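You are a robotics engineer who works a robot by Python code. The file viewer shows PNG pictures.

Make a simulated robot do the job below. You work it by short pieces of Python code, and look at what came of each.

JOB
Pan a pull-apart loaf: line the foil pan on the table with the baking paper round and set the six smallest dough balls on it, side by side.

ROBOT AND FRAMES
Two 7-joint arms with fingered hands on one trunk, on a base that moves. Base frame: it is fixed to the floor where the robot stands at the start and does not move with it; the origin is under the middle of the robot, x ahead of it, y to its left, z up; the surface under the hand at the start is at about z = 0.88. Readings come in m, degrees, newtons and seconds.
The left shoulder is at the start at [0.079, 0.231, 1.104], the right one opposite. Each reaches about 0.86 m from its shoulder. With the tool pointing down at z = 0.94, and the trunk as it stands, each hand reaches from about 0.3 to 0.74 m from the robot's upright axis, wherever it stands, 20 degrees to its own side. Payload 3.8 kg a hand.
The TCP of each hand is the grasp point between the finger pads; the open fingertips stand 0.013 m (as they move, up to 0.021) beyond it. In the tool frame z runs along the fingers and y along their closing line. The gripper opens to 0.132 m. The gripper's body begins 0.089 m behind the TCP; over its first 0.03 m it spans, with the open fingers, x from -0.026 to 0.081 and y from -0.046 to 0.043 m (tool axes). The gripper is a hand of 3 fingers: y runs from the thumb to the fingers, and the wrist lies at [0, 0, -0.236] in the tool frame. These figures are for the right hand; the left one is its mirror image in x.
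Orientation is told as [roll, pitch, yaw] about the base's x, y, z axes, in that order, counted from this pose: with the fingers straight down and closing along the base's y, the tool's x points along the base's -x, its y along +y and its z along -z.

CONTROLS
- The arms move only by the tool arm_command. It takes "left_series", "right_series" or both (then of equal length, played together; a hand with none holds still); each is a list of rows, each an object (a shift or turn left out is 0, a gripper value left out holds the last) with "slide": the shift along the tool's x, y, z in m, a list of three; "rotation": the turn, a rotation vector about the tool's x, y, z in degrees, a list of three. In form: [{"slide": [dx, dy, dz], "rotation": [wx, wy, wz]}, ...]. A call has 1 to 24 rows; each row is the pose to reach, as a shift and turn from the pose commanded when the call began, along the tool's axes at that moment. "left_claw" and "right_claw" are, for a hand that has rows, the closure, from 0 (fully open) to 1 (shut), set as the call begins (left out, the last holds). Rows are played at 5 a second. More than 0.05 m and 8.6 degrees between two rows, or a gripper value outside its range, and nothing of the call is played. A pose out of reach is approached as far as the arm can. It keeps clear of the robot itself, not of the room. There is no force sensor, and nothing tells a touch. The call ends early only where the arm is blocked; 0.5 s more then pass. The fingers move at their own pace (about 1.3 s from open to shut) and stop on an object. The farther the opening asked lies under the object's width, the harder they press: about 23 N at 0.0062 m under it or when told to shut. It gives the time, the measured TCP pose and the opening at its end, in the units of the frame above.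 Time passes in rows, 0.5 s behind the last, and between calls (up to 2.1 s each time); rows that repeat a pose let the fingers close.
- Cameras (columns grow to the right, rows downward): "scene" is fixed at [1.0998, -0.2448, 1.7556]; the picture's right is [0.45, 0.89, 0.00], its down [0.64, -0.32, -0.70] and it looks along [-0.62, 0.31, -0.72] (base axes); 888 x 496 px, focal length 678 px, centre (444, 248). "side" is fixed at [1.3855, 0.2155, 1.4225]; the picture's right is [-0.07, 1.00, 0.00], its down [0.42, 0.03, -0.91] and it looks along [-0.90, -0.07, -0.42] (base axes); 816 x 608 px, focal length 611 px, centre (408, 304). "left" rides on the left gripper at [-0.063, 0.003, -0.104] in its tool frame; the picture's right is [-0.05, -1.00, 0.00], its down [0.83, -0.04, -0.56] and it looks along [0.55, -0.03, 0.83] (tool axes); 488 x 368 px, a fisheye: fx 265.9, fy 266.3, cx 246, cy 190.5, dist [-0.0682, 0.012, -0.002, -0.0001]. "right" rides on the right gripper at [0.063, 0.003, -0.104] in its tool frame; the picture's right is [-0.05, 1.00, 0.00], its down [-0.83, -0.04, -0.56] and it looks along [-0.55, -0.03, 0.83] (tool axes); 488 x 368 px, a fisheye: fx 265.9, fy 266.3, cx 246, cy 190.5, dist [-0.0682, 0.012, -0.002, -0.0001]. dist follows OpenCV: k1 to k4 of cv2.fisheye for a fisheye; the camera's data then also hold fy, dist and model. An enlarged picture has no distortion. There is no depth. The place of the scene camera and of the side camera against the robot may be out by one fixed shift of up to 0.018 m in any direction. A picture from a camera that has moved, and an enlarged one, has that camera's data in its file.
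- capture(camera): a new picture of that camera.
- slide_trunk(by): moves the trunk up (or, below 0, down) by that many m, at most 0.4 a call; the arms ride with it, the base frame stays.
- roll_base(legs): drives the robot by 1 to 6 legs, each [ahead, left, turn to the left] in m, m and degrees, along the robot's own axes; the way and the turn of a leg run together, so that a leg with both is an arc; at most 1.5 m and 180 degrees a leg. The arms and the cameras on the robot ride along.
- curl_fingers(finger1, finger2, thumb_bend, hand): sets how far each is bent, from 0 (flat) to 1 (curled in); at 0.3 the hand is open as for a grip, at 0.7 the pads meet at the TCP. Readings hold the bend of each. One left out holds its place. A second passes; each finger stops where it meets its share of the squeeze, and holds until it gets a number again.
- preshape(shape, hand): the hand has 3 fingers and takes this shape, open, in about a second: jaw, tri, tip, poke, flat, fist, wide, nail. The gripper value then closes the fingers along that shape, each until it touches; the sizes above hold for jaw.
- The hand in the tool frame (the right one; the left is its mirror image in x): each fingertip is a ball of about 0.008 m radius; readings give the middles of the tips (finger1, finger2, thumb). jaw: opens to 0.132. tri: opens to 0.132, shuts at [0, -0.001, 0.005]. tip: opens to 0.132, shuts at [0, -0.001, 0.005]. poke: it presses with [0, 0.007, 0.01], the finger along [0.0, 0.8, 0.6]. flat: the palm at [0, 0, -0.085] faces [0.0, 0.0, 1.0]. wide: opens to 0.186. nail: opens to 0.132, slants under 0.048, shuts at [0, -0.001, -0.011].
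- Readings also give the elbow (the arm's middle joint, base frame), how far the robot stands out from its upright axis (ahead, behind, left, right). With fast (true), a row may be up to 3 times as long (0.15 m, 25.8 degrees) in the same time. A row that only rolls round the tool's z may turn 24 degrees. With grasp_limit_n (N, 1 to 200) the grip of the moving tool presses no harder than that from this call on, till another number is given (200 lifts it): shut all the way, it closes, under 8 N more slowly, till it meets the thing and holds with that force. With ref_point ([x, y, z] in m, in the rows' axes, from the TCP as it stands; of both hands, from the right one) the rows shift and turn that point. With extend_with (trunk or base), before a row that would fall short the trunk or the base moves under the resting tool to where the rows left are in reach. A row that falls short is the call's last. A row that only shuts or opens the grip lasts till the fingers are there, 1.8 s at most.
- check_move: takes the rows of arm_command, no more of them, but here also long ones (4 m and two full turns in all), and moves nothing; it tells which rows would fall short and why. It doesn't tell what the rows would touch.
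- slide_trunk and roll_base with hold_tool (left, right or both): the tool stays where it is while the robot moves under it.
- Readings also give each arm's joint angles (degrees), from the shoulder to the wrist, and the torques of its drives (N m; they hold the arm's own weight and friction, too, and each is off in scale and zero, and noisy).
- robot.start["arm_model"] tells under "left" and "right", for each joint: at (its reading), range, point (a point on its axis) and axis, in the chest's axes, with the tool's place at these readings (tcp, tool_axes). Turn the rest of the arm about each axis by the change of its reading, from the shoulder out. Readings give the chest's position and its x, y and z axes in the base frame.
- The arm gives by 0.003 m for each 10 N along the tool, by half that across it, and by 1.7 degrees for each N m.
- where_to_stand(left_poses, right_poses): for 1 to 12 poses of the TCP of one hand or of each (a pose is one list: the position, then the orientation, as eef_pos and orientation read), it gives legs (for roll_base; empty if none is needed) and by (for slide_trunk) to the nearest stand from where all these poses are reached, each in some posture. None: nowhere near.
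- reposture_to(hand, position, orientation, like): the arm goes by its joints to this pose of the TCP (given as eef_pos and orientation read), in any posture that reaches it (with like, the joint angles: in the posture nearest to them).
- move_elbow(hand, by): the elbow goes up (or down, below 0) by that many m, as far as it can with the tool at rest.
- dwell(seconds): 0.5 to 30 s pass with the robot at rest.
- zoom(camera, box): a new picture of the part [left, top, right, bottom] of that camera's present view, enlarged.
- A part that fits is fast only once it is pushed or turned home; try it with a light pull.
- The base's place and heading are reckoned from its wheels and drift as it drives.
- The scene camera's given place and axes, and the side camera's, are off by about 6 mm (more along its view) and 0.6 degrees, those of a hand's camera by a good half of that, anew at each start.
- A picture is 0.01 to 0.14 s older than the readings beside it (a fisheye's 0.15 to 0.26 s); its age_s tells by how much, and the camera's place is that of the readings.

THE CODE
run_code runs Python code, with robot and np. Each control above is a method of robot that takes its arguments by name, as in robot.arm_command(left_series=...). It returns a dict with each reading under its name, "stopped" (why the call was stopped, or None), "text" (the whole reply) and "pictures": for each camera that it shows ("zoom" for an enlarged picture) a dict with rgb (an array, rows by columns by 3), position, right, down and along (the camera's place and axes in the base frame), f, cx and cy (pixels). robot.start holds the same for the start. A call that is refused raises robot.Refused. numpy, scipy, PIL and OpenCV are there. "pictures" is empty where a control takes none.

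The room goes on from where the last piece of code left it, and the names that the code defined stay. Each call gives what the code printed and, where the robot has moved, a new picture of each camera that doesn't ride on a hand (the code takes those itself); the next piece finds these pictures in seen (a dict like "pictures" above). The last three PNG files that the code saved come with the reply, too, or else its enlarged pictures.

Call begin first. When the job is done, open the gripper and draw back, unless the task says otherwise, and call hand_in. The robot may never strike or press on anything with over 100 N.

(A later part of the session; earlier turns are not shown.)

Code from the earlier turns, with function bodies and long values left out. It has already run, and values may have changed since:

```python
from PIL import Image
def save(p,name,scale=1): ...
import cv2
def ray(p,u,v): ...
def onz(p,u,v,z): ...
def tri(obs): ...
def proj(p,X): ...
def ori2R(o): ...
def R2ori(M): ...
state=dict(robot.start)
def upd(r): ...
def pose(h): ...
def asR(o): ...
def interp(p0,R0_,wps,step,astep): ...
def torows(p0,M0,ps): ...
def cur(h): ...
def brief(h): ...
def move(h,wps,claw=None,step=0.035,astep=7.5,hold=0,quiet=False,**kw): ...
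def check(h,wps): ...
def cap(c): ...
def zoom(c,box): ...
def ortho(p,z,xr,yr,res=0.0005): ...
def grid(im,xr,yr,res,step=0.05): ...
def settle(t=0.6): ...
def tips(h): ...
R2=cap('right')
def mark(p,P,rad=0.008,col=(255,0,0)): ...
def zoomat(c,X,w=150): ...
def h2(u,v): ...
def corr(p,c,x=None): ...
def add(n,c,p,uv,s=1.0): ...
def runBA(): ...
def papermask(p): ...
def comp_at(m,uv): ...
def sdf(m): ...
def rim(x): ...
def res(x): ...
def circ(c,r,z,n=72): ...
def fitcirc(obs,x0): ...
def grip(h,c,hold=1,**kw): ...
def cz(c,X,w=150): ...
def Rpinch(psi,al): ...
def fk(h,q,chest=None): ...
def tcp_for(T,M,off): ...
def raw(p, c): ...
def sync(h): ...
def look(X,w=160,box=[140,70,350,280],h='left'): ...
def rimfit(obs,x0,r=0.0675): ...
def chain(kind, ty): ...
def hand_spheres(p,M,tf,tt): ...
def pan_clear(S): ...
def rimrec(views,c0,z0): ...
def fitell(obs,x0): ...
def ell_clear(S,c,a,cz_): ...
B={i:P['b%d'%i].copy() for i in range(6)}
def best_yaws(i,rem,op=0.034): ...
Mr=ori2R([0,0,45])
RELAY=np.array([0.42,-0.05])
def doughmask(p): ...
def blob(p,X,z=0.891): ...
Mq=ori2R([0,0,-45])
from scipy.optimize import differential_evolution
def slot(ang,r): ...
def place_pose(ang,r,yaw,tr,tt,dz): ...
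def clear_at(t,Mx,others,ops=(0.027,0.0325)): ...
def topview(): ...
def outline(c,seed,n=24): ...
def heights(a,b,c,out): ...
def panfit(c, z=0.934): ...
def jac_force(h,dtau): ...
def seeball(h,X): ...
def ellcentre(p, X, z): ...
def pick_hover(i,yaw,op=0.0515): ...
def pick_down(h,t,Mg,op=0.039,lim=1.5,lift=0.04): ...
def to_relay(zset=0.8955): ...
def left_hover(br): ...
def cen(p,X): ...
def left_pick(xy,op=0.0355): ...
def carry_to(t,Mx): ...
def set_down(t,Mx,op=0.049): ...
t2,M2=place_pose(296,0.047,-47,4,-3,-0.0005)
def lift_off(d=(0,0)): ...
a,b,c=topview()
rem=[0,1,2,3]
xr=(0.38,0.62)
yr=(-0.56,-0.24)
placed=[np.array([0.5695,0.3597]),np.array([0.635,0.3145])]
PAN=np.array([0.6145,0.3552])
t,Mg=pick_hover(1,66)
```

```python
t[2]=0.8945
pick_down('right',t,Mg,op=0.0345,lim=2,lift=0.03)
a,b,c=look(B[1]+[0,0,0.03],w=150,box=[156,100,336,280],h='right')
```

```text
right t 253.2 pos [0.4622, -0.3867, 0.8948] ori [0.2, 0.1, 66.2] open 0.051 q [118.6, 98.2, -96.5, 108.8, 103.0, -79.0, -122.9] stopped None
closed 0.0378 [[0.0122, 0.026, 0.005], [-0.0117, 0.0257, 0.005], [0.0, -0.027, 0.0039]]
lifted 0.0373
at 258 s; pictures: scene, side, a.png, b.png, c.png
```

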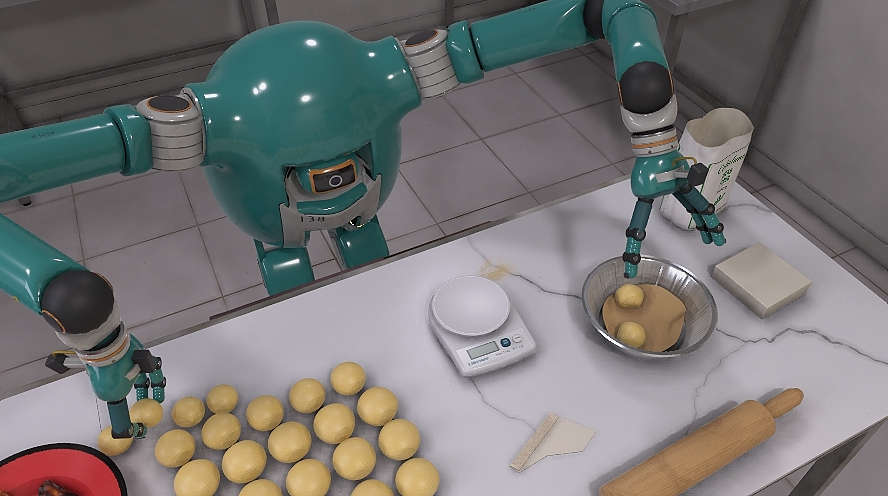

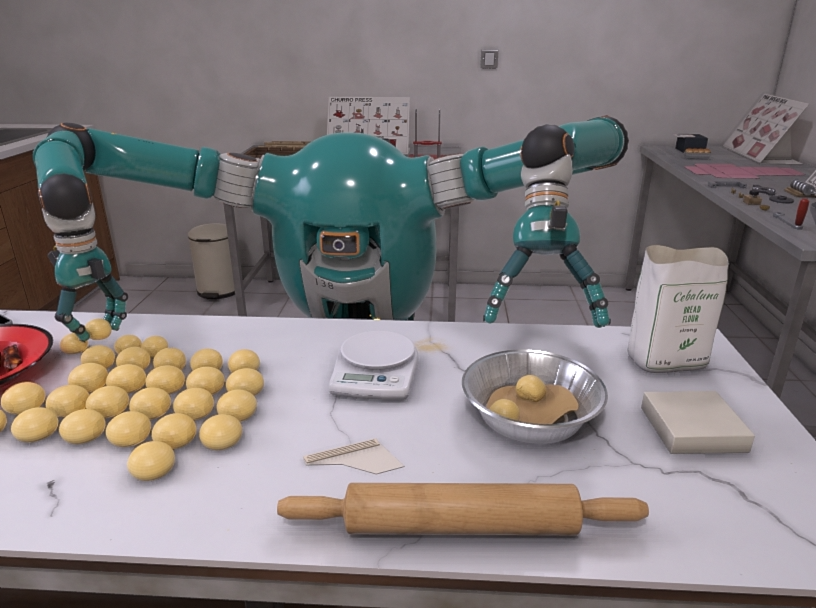

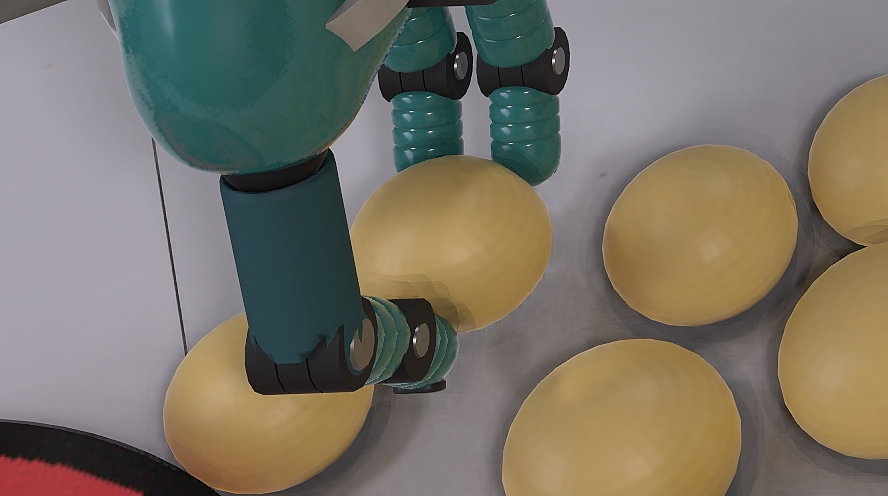

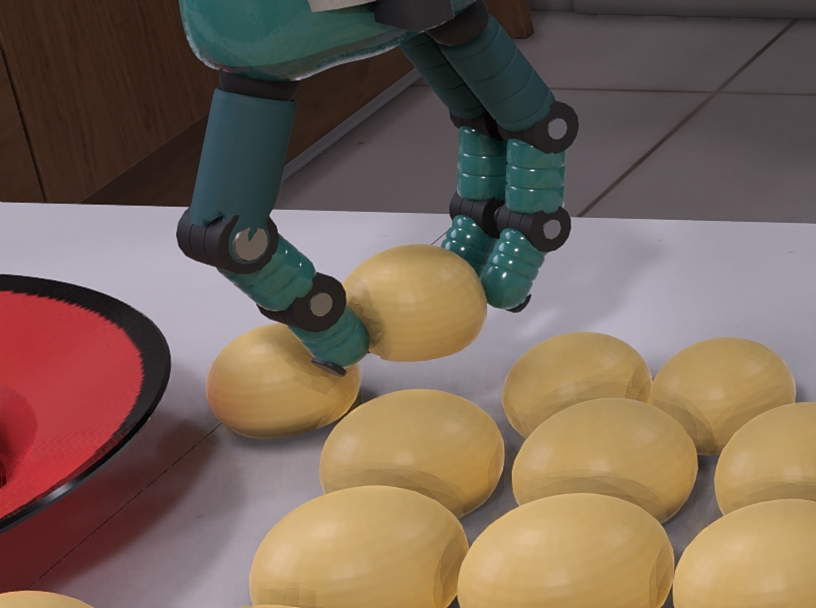

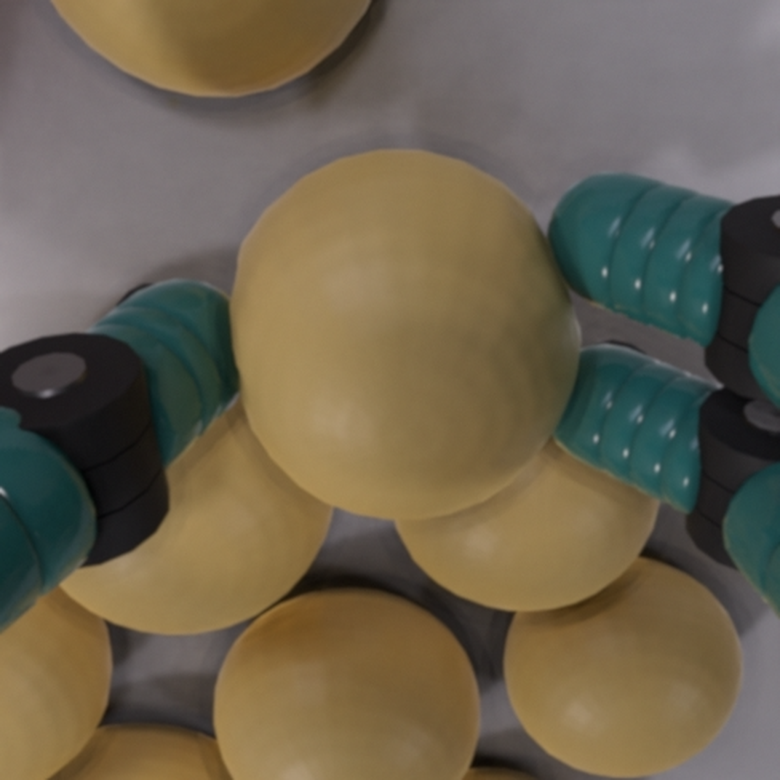

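```python
def to_relay(zset=0.8955):
    p,M=cur('right')
    move('right',[(np.r_[p[:2],0.935],M)],step=0.006,quiet=True)
    move('right',[([0.405,p[1]+0.03,0.935],M),([0.405,-0.12,0.935],Mr),(np.r_[RELAY,0.935],Mr)],step=0.014,astep=4,quiet=True); settle(0.5); sync('right'); print('carry',state['right_opening'])
    move('right',[(np.r_[RELAY,0.91],Mr)],step=0.008,quiet=True)
    move('right',[(np.r_[RELAY,zset],Mr)],step=0.004,quiet=True); settle(0.5); brief('right')
    grip('right',0.55,grasp_limit_n=200); settle(0.5)
    move('right',[(np.r_[RELAY,0.96],Mr)],step=0.012,quiet=True); settle()
    cr=corr(zoom('right',[156,40,336,220]),'right'); br=blob(cr,np.r_[RELAY,0.891]); print('right sees',br)
    if not (35<br[1][0]<56 and 35<br[1][1]<56): save(cr,'a.png'); raise RuntimeError('no ball at relay')
    move('right',[([0.43,-0.27,1.0],[0,0,45])],quiet=True)
    return cr,br
def relay():
    cr,br=to_relay(); cl,bl=left_hover(br)
    xy=(br[0]+bl[0])/2+[0,-0.0005]
    c2,sa,sb=left_pick(xy,op=0.036)
    Image.fromarray(np.hstack([cr['rgb'],cl['rgb'],c2['rgb']]).astype(np.uint8)).save('a.png'); save(sa,'b.png')
relay()
for yaw,tr,tt in [(73,4,-3),(73,6,-3),(76,5,0)]:
    t3,M3=place_pose(56,0.047,yaw,tr,tt,0); print(yaw,tr,tt,np.round(clear_at(t3,M3,placed),4),t3)
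t3,M3=place_pose(56,0.047,73,5,-3,-0.0005)
check('left',[([0.42,-0.05,0.99],Mq),(t3+[0,0,0.09],M3),(t3,M3)])
```

```text
carry 0.0373
right t 268.6 pos [0.4205, -0.0497, 0.8961] ori [0.1, -0.1, 45.3] open 0.0373 q [132.2, 52.4, -96.0, 114.6, 106.2, -72.3, -49.8] stopped None
right sees (array([ 0.4201, -0.0489]), (46.0, 41.6, 42))
left sees (array([ 0.4201, -0.0459]), (44.4, 43.8, 43))
left t 281.4 pos [0.419, -0.0482, 0.8958] ori [-0.3, -0.4, -45.3] open 0.0594 q [134.9, 35.9, -94.7, 101.7, -70.7, 72.2, -46.1] stopped None
closed 0.0361 [[-0.0117, 0.0263, 0.0051], [0.0124, 0.0263, 0.0048], [-0.0006, -0.0257, 0.0035]]
lifted 0.0355
73 4 -3 [0.0042 0.0126] [0.6394 0.3943 0.9038]
73 6 -3 [0.0046 0.0121] [0.6393 0.3942 0.9042]
76 5 0 [0.0025 0.0109] [0.6396 0.394  0.9038]
every row is in reach
left fingertips at the last pose, as now bent (base frame): [[0.619, 0.413, 0.897], [0.612, 0.39, 0.895], [0.665, 0.387, 0.901]]
at 287 s; pictures: scene, side, a.png, b.png
```

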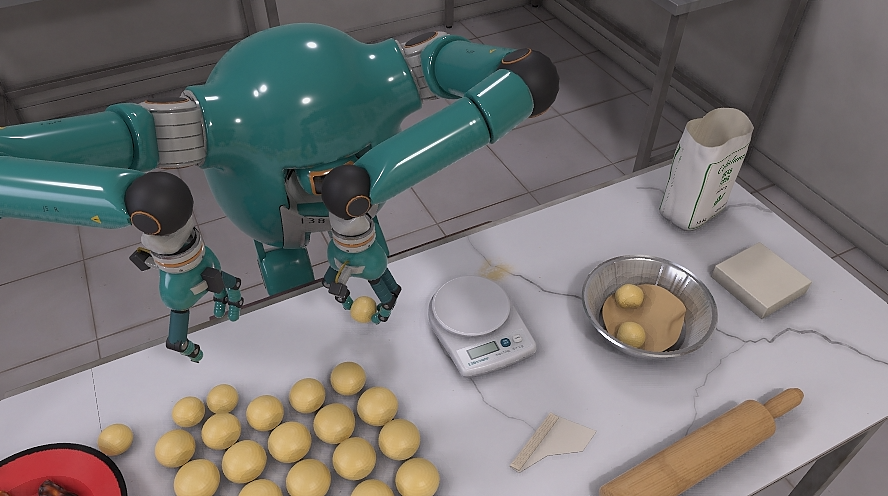

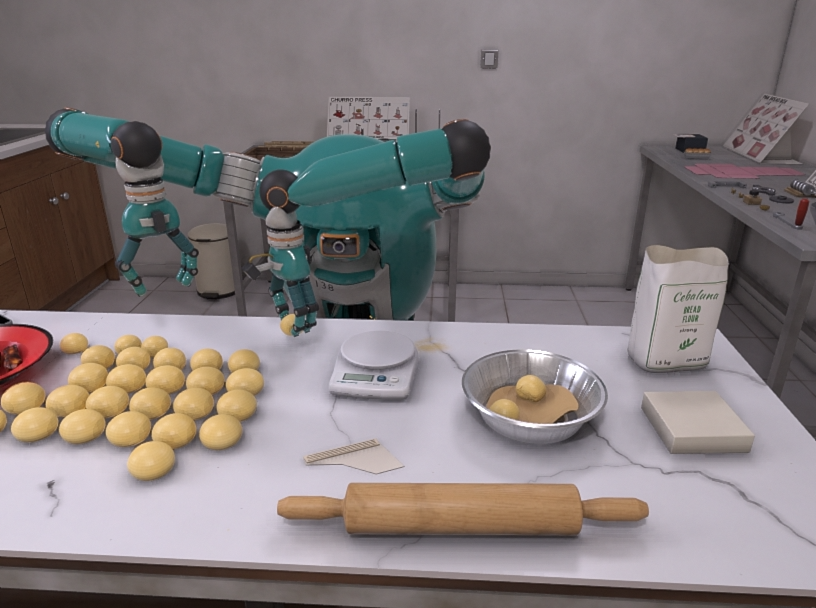

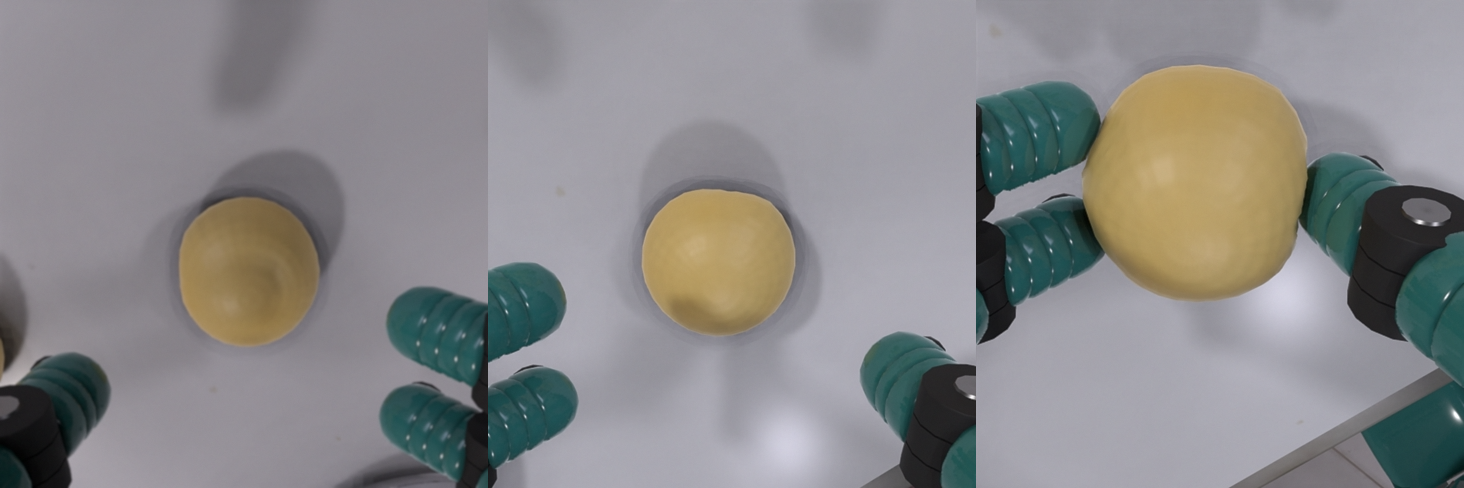

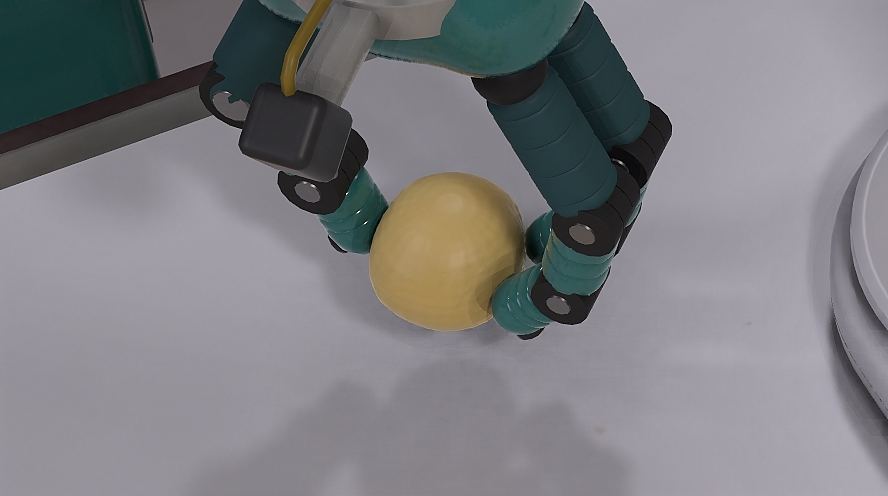

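```python
carry_to(t3,M3)
move('left',[(t3+[0,0,0.012],M3)],step=0.003,quiet=True); settle(0.6); sync('left')
a0=cz('scene',[0.61,0.35,0.91],170); b0=cz('side',[0.61,0.35,0.91],170)
move('left',[(t3,M3)],step=0.002); settle(1.0)
a,b,c=look([0.61,0.35,0.91],w=170,box=[100,0,400,300])
Image.fromarray(np.vstack([a0['rgb'],a['rgb']]).astype(np.uint8)).save('a.png')
```

```text
left t 297.6 pos [0.639, 0.3943, 0.9433] ori [-4.6, -3.9, 73.3] open 0.0355 q [128.9, 71.2, -108.4, 63.1, -68.1, 79.2, -2.5] stopped None
left t 302.2 pos [0.6395, 0.394, 0.9019] ori [-3.9, -4.0, 73.3] open 0.0355 q [126.0, 70.1, -110.6, 64.0, -67.4, 74.6, -2.0] stopped None
at 303 s; pictures: scene, side, b.png, c.png, a.png
```

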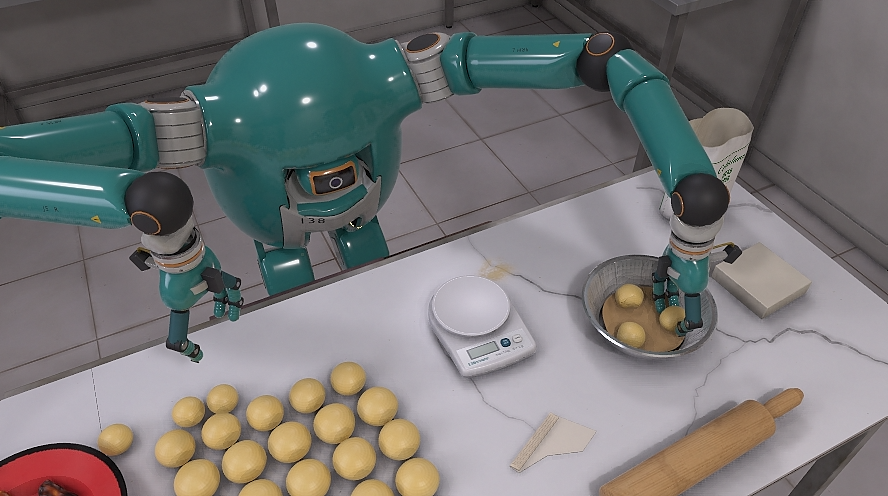

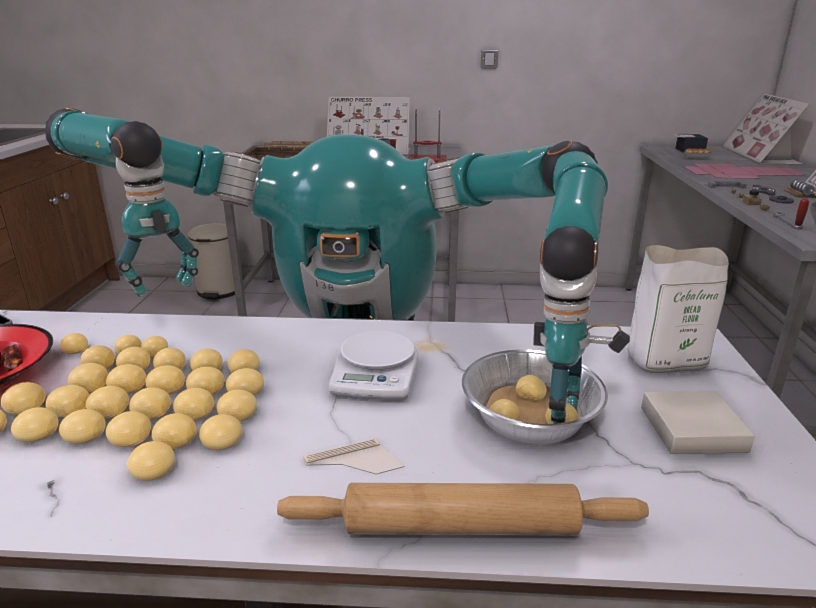

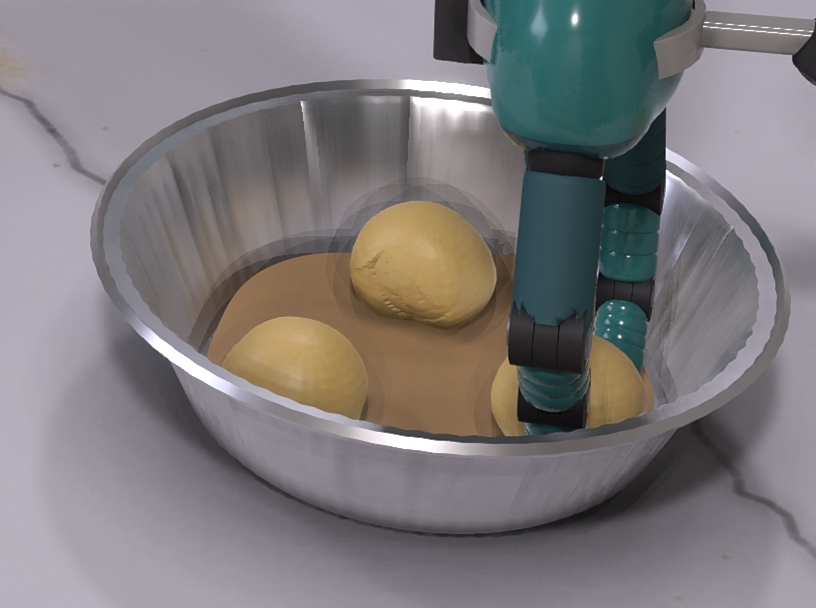

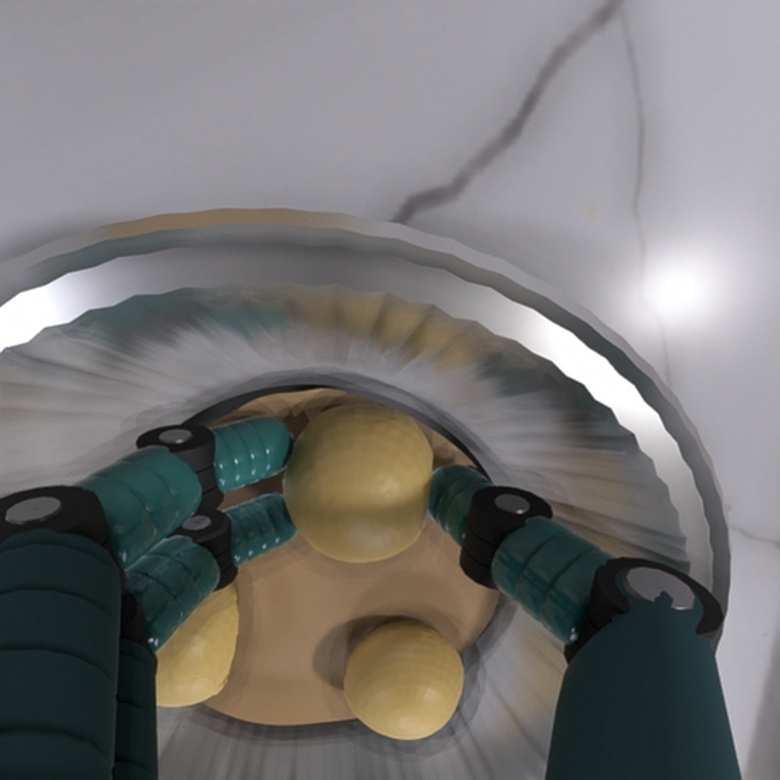

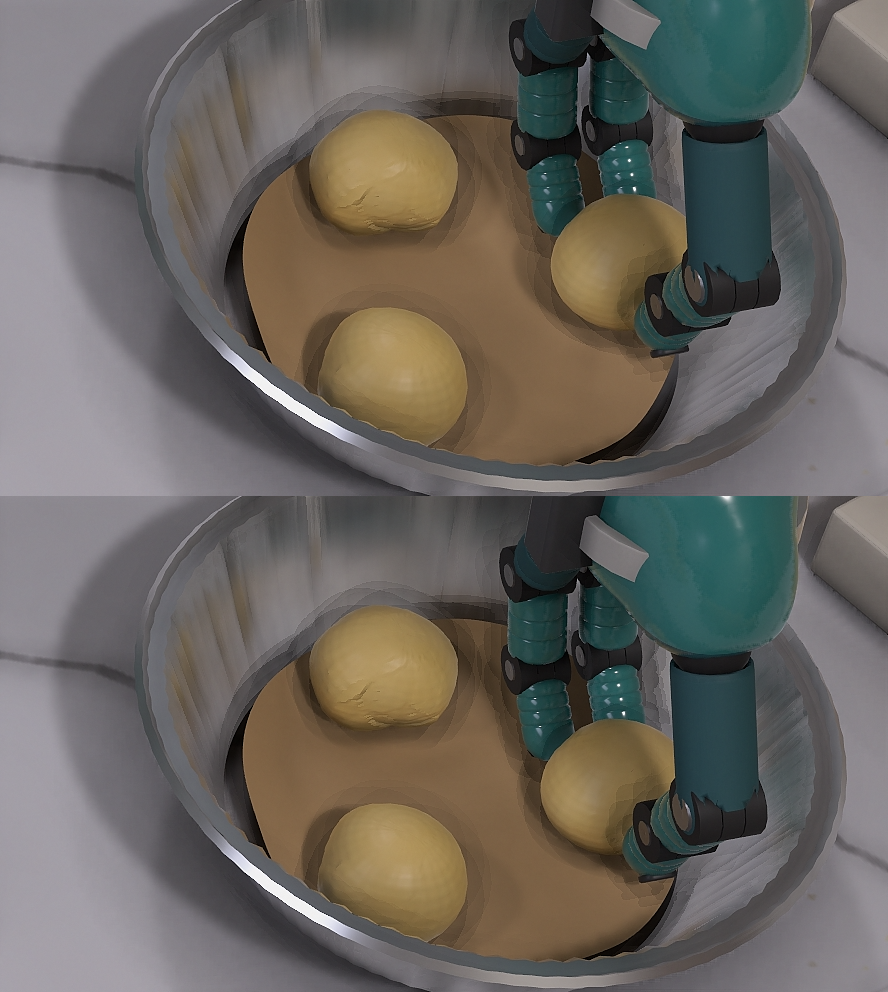

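```python
grip('left',1-0.049/0.132); settle(1.0)
lift_off()
a,b,c=topview(); print(panfit(c))
for q in placed+[slot(56,0.047)]:
    bb=blob(c,np.r_[q,0.898],0.898); d=bb[0]-PAN; print(bb,round(np.hypot(*d),4),round(np.degrees(np.arctan2(d[1],d[0]))))
Image.fromarray(np.hstack([cv2.resize(b['rgb'].astype(np.uint8),(655,488)),c['rgb'].astype(np.uint8)])).save('b.png')
check('right',[([0.462,-0.288,0.96],[0,0,80]),([0.462,-0.288,0.896],[0,0,118])])
t,Mg=pick_hover(3,118,op=0.050); brief('right')
```

```text
[0.6162 0.3553 0.103 ]
(array([0.5708, 0.3587]), (46.4, 37.2, 57)) 0.0438 175
(array([0.6361, 0.3138]), (44.0, 43.7, 37)) 0.0466 -62
(array([0.6405, 0.3948]), (44.9, 43.4, 70)) 0.0474 57
every row is in reach
right fingertips at the last pose, as now bent (base frame): [[0.436, -0.315, 0.892], [0.424, -0.294, 0.892], [0.497, -0.269, 0.893]]
ball 3 [ 0.4619 -0.2883  0.8887] (array([ 0.4643, -0.2877]), 60, 0.24) 0.0494
right t 316.0 pos [0.4635, -0.2883, 0.9307] ori [0.2, -0.4, 118.0] open 0.0494 q [123.5, 88.5, -92.7, 113.4, 105.9, -82.6, -158.9] stopped None
at 316 s; pictures: scene, side, c.png, b.png, a.png
```

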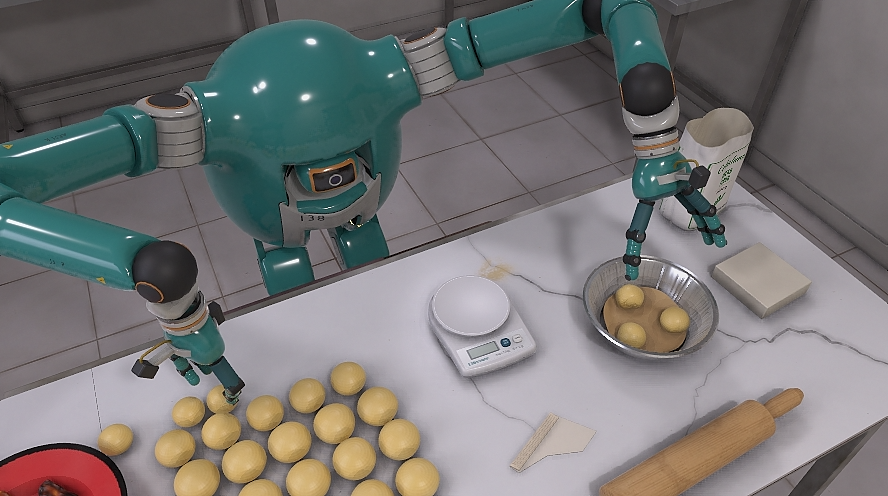

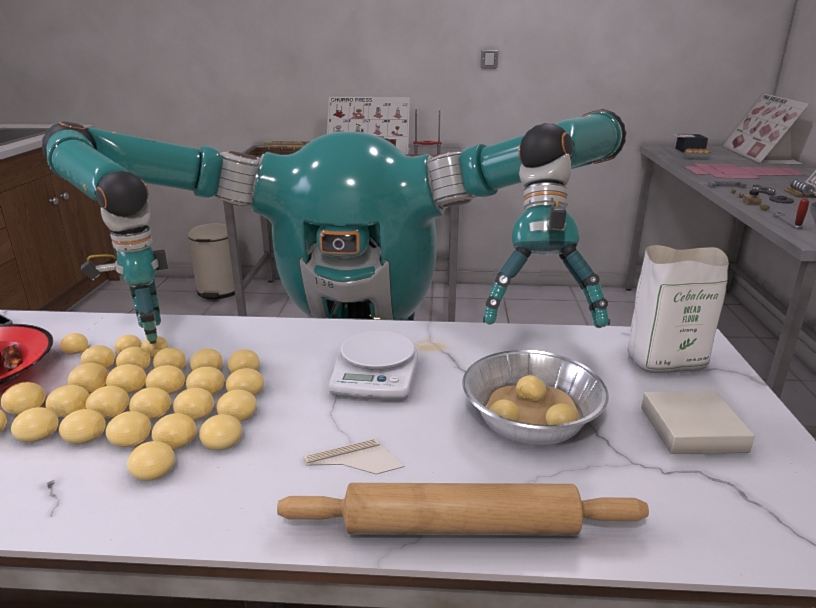

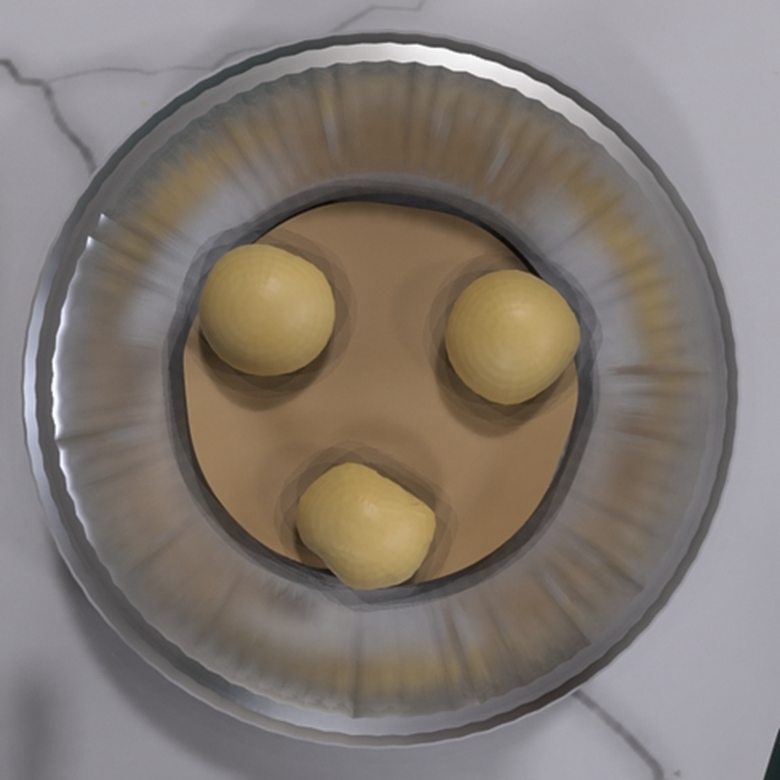

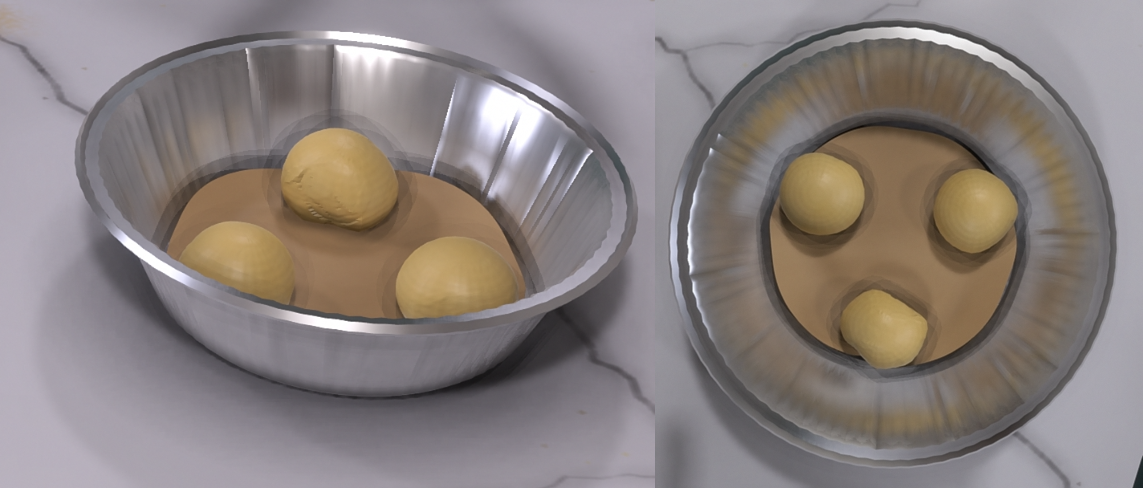

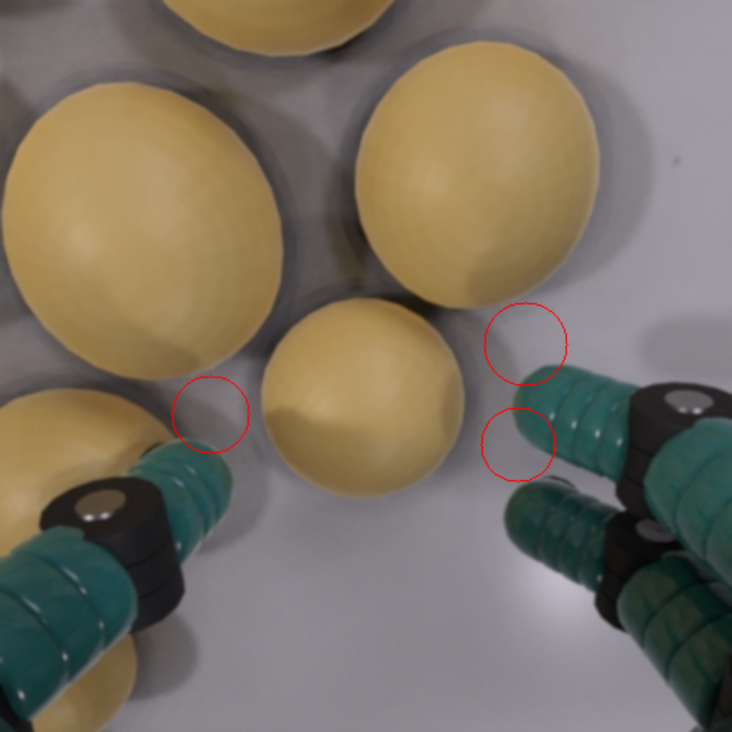

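```python
placed=[np.array([0.570,0.359]),np.array([0.6355,0.314]),np.array([0.640,0.3948])]; PAN=np.array([0.615,0.3552])
t=t-0.001*Mg[:,0]; t[2]=0.8945
pick_down('right',t,Mg,op=0.0345,lim=2,lift=0.03)
a,b,c=look(B[3]+[0,0,0.03],w=150,box=[156,100,336,280],h='right')
```

```text
right t 318.3 pos [0.4627, -0.289, 0.8949] ori [-0.1, 0.0, 118.0] open 0.0496 q [119.3, 87.8, -93.6, 114.9, 102.0, -78.2, -157.5] stopped None
closed 0.0355 [[0.0119, 0.0258, 0.0049], [-0.012, 0.0266, 0.0052], [-0.0003, -0.025, 0.0038]]
lifted 0.0337
at 323 s; pictures: scene, side, a.png, b.png, c.png
```

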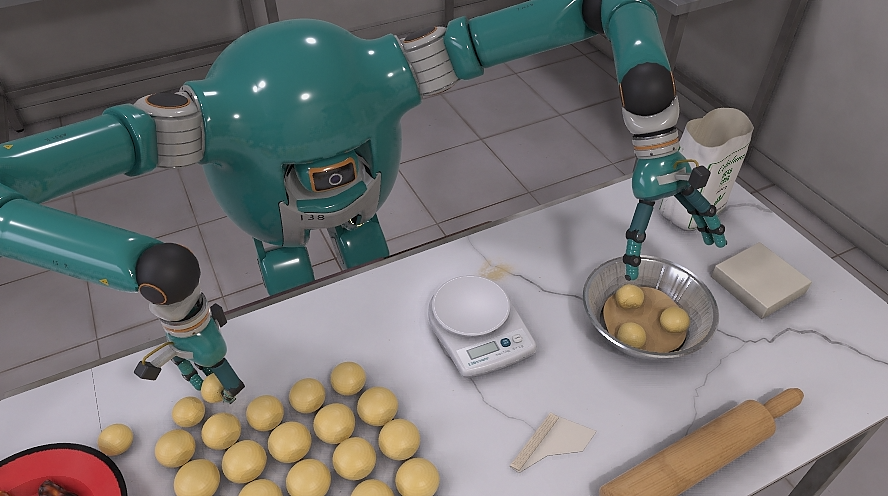

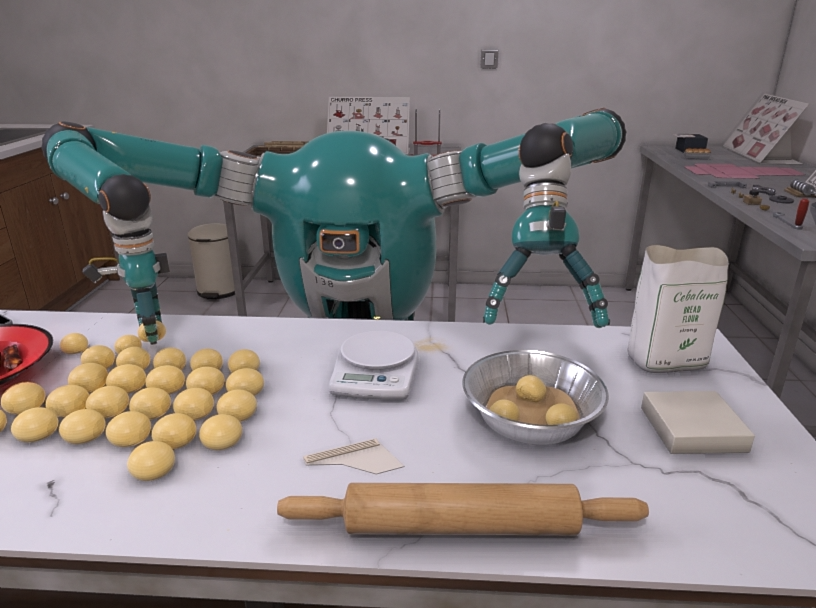

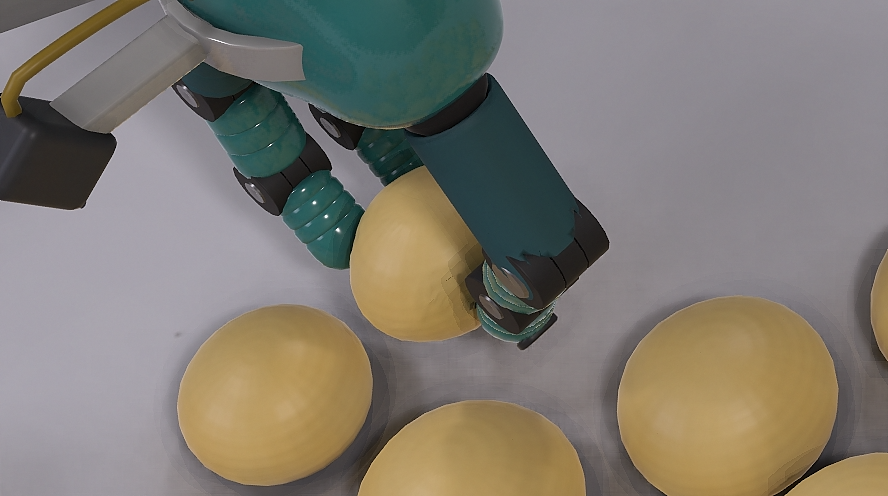

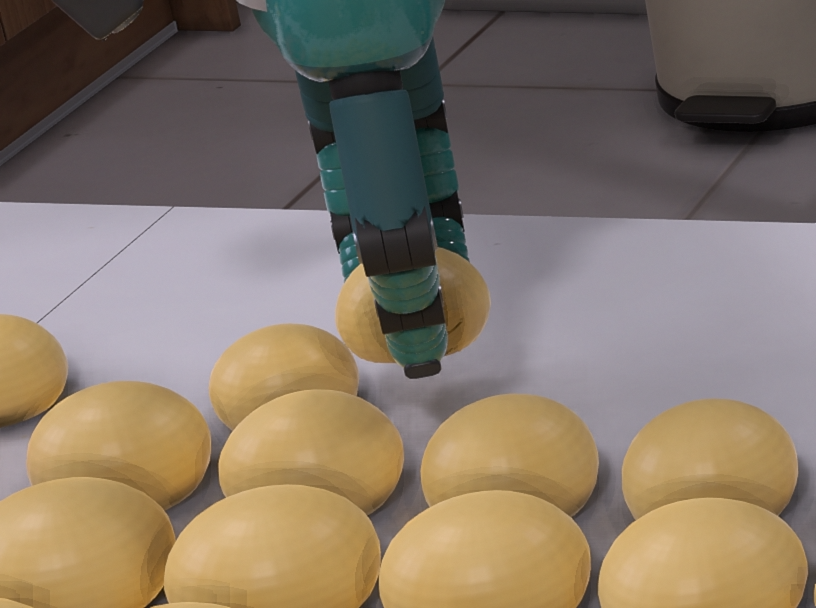

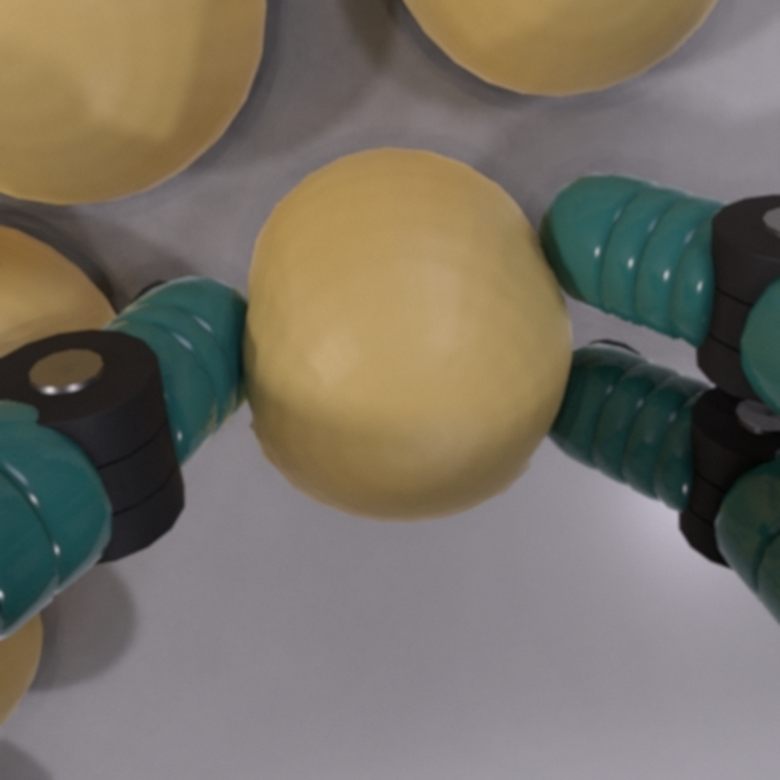

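```python
relay()
def plan_last(ang,others,r=0.045,y0s=(90,270)):
    out=[]
    for y0 in y0s:
        def cost(x):
            t,Mx=place_pose(ang,r,*x); pc_,bc_=clear_at(t,Mx,others,ops=(0.026,0.0315))
            return x[3]*1000+0.12*np.hypot(x[1],x[2])+5*max(0,0.003-pc_)*1000+3*max(0,0.002-bc_)*1000+0.03*abs(x[0]-ang-y0)
        s=differential_evolution(cost,[(ang+y0-25,ang+y0+25),(0,26),(-8,8),(0,0.03)],seed=1,maxiter=30,popsize=8,tol=1e-3,polish=False)
        t,Mx=place_pose(ang,r,*s.x); print(ang,y0,s.x,np.round(clear_at(t,Mx,others,ops=(0.026,0.0315)),4),t,R2ori(Mx)); out.append((t,Mx))
    return out
pl={a_:plan_last(a_,placed) for a_ in (-3,117,236)}
for a_ in pl:
    for t_,M_ in pl[a_]:
        print(a_,R2ori(M_)); p,M=cur('left')
        r=robot.check_move(left_series=torows(p,M,[(np.array([0.42,-0.05,0.99]),Mq),(np.array([0.55,0.25,1.0]),ori2R([0,0,(R2ori(M_)[2]-45)/2])),(t_+[0,0,0.09],M_),(t_,M_)])); print(r['text'][:200])
```

```text
carry 0.0337
right t 334.5 pos [0.4212, -0.0499, 0.894] ori [-0.2, 0.1, 44.8] open 0.0335 q [132.7, 52.3, -96.4, 114.7, 106.3, -72.3, -49.3] stopped None
right sees (array([ 0.4203, -0.0504]), (46.9, 39.8, 42))
left sees (array([ 0.4205, -0.0462]), (45.7, 41.8, 51))
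left t 347.4 pos [0.4206, -0.0487, 0.8953] ori [0.0, -0.1, -45.2] open 0.0584 q [136.1, 35.7, -96.2, 101.4, -69.7, 71.2, -46.4] stopped None
closed 0.0339 [[-0.0123, 0.0255, 0.0044], [0.0113, 0.0249, 0.0063], [0.0009, -0.0249, 0.0045]]
lifted 0.0335
-3 90 [84.3266  9.792   7.9748  0.0145] [0.003 0.002] [0.6581 0.3523 0.92  ] [-9.4774 -8.3847 85.0229]
-3 270 [266.7078  24.9732   0.1855   0.0028] [0.003  0.0064] [0.6587 0.3529 0.9109] [ 24.9721   0.3031 -93.2251]
117 90 [210.9121   8.8107  -7.5542   0.0155] [0.003 0.002] [0.5949 0.3935 0.9208] [  -8.3306    8.1092 -149.6795]
117 270 [386.8764  24.9846  -0.0192   0.0028] [0.003  0.0068] [0.5951 0.3942 0.9109] [24.9846  0.0336 26.8838]
236 90 [323.0571   8.7889   7.6984   0.0155] [0.003 0.002] [0.5903 0.3197 0.9207] [ -8.4387  -8.1102 -36.3436]
236 270 [505.9275  25.0035   0.0961   0.0028] [0.003  0.0074] [0.5905 0.3189 0.9109] [ 25.0034   0.1237 145.9549]
-3 [-9.4774 -8.3847 85.0229]
every row is in reach
left fingertips at the last pose, as now bent (base frame): [[0.635, 0.369, 0.913], [0.634, 0.345, 0.909], [0.684, 0.351, 0.921]]
-3 [ 24.9721   0.3031 -93.2251]
every row is in reach
left fingertips at the last pose, as now bent (base frame): [[0.684, 0.34, 0.918], [0.685, 0.364, 0.917], [0.637, 0.355, 0.897]]
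117 [  -8.3306    8.1092 -149.6795]
left hand would fall short: row 3, 4 (row 3: joint 7 at its end (1 is at the shoulder); short by 0.087 m and 31.0 degrees; another posture of the arm reaches the last pose; with extend_with the robot 
117 [24.9846  0.0336 26.8838]
every row is in reach
left fingertips at the last pose, as now bent (base frame): [[0.594, 0.423, 0.918], [0.573, 0.412, 0.916], [0.605, 0.376, 0.897]]
236 [ -8.4387  -8.1102 -36.3436]
every row is in reach
left fingertips at the last pose, as now bent (base frame): [[0.616, 0.333, 0.914], [0.596, 0.346, 0.91], [0.575, 0.299, 0.921]]
236 [ 25.0034   0.1237 145.9549]
left hand would fall short: row 3, 4 (row 3: joint 7 at its end (1 is at the shoulder); short by 0.029 m and 96.0 degrees; another posture of the arm reaches the last pose; with extend_with the robot
at 353 s; pictures: scene, side, a.png, b.png
```

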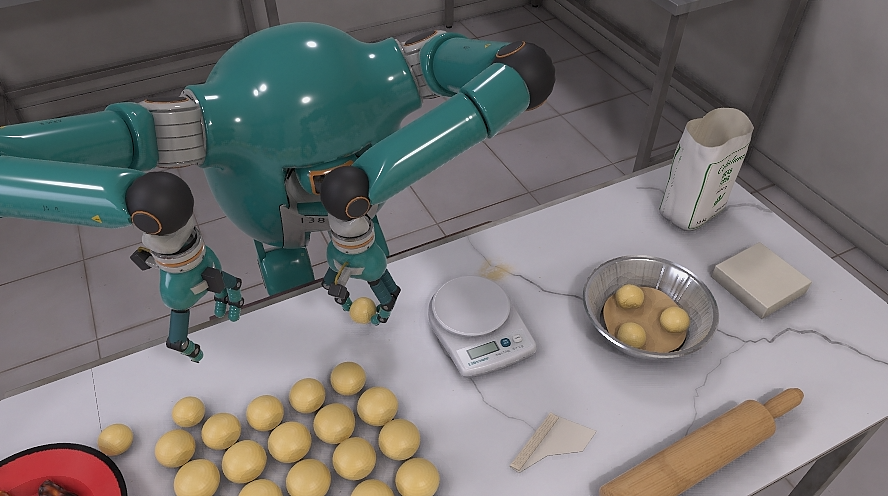

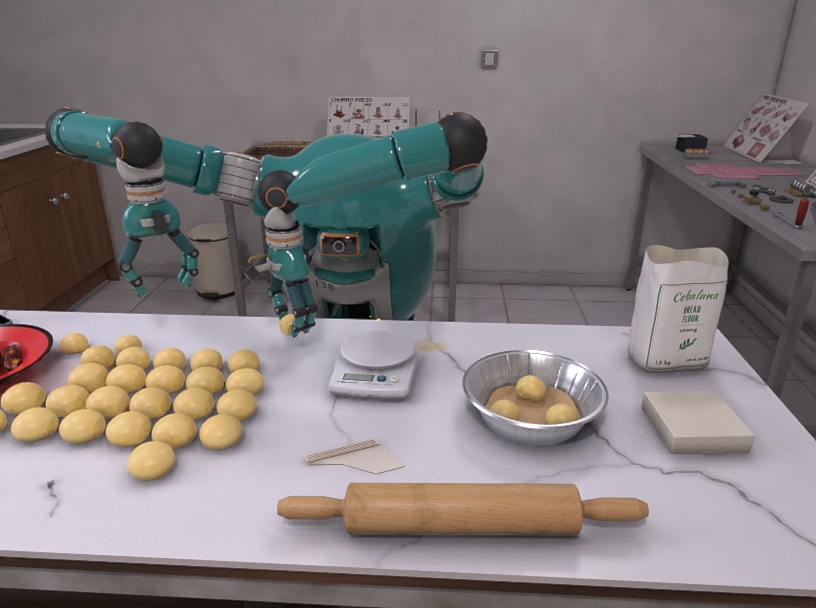

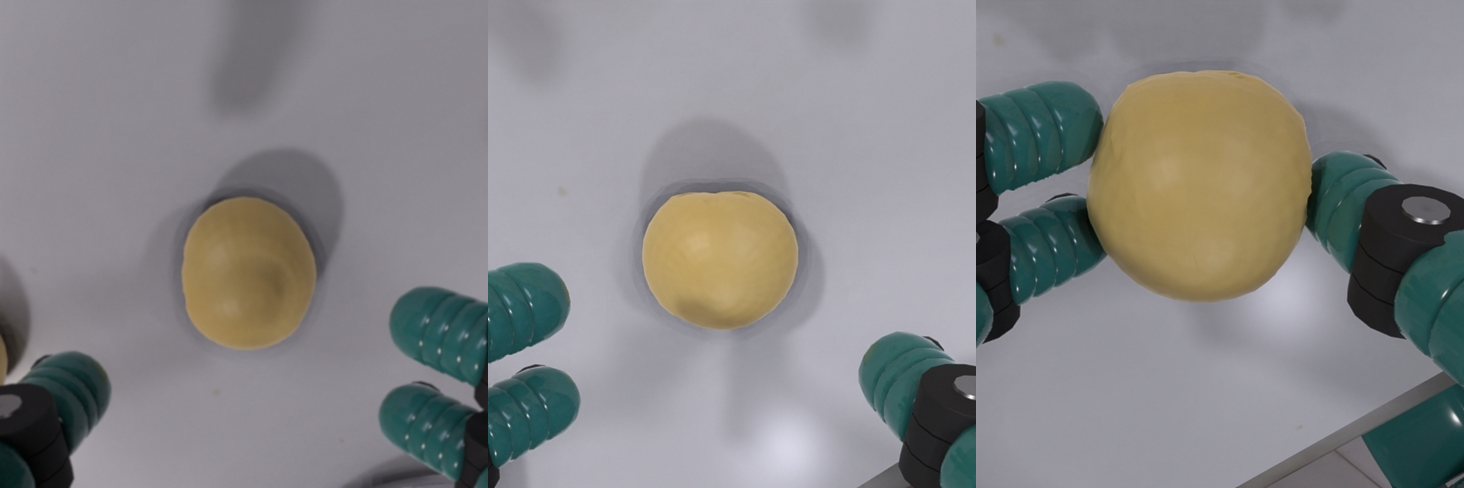

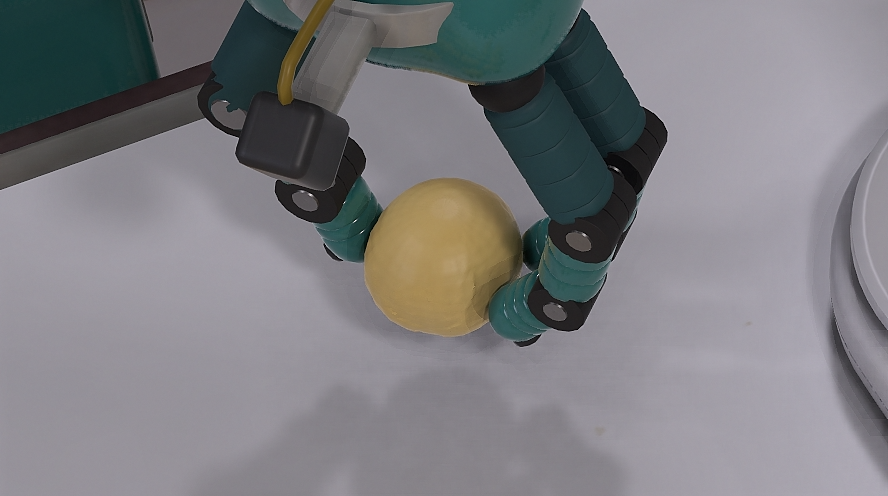

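```python
p,M=cur('left')
move('left',[(np.r_[p[:2],0.99],M)],step=0.012,quiet=True)
move('left',[([0.56,0.30,0.995],[0,0,50])],step=0.016,astep=4.5); settle(0.5); sync('left')
t4,M4=pl[236][1]
check('left',[(t4+[0,0,0.085],ori2R([0,0,120])),(t4+[0,0,0.06],M4),(t4,M4)])
check('left',[(t4+[0,0,0.085],ori2R([0,0,140])),(t4+[0,0,0.04],M4),(t4,M4),(t4-0.05*M4[:,2],M4)])
print(state['left_opening'])
```

```text
left t 360.1 pos [0.5588, 0.3001, 0.9942] ori [-0.1, 0.0, 50.2] open 0.0335 q [140.9, 75.3, -110.2, 85.1, -63.4, 85.2, -7.6] stopped None
every row is in reach
left fingertips at the last pose, as now bent (base frame): [[0.567, 0.306, 0.918], [0.587, 0.292, 0.917], [0.604, 0.338, 0.897]]
every row is in reach
left fingertips at the last pose, as now bent (base frame): [[0.579, 0.323, 0.964], [0.599, 0.31, 0.962], [0.615, 0.356, 0.943]]
0.0335
at 361 s; pictures: scene, side
```

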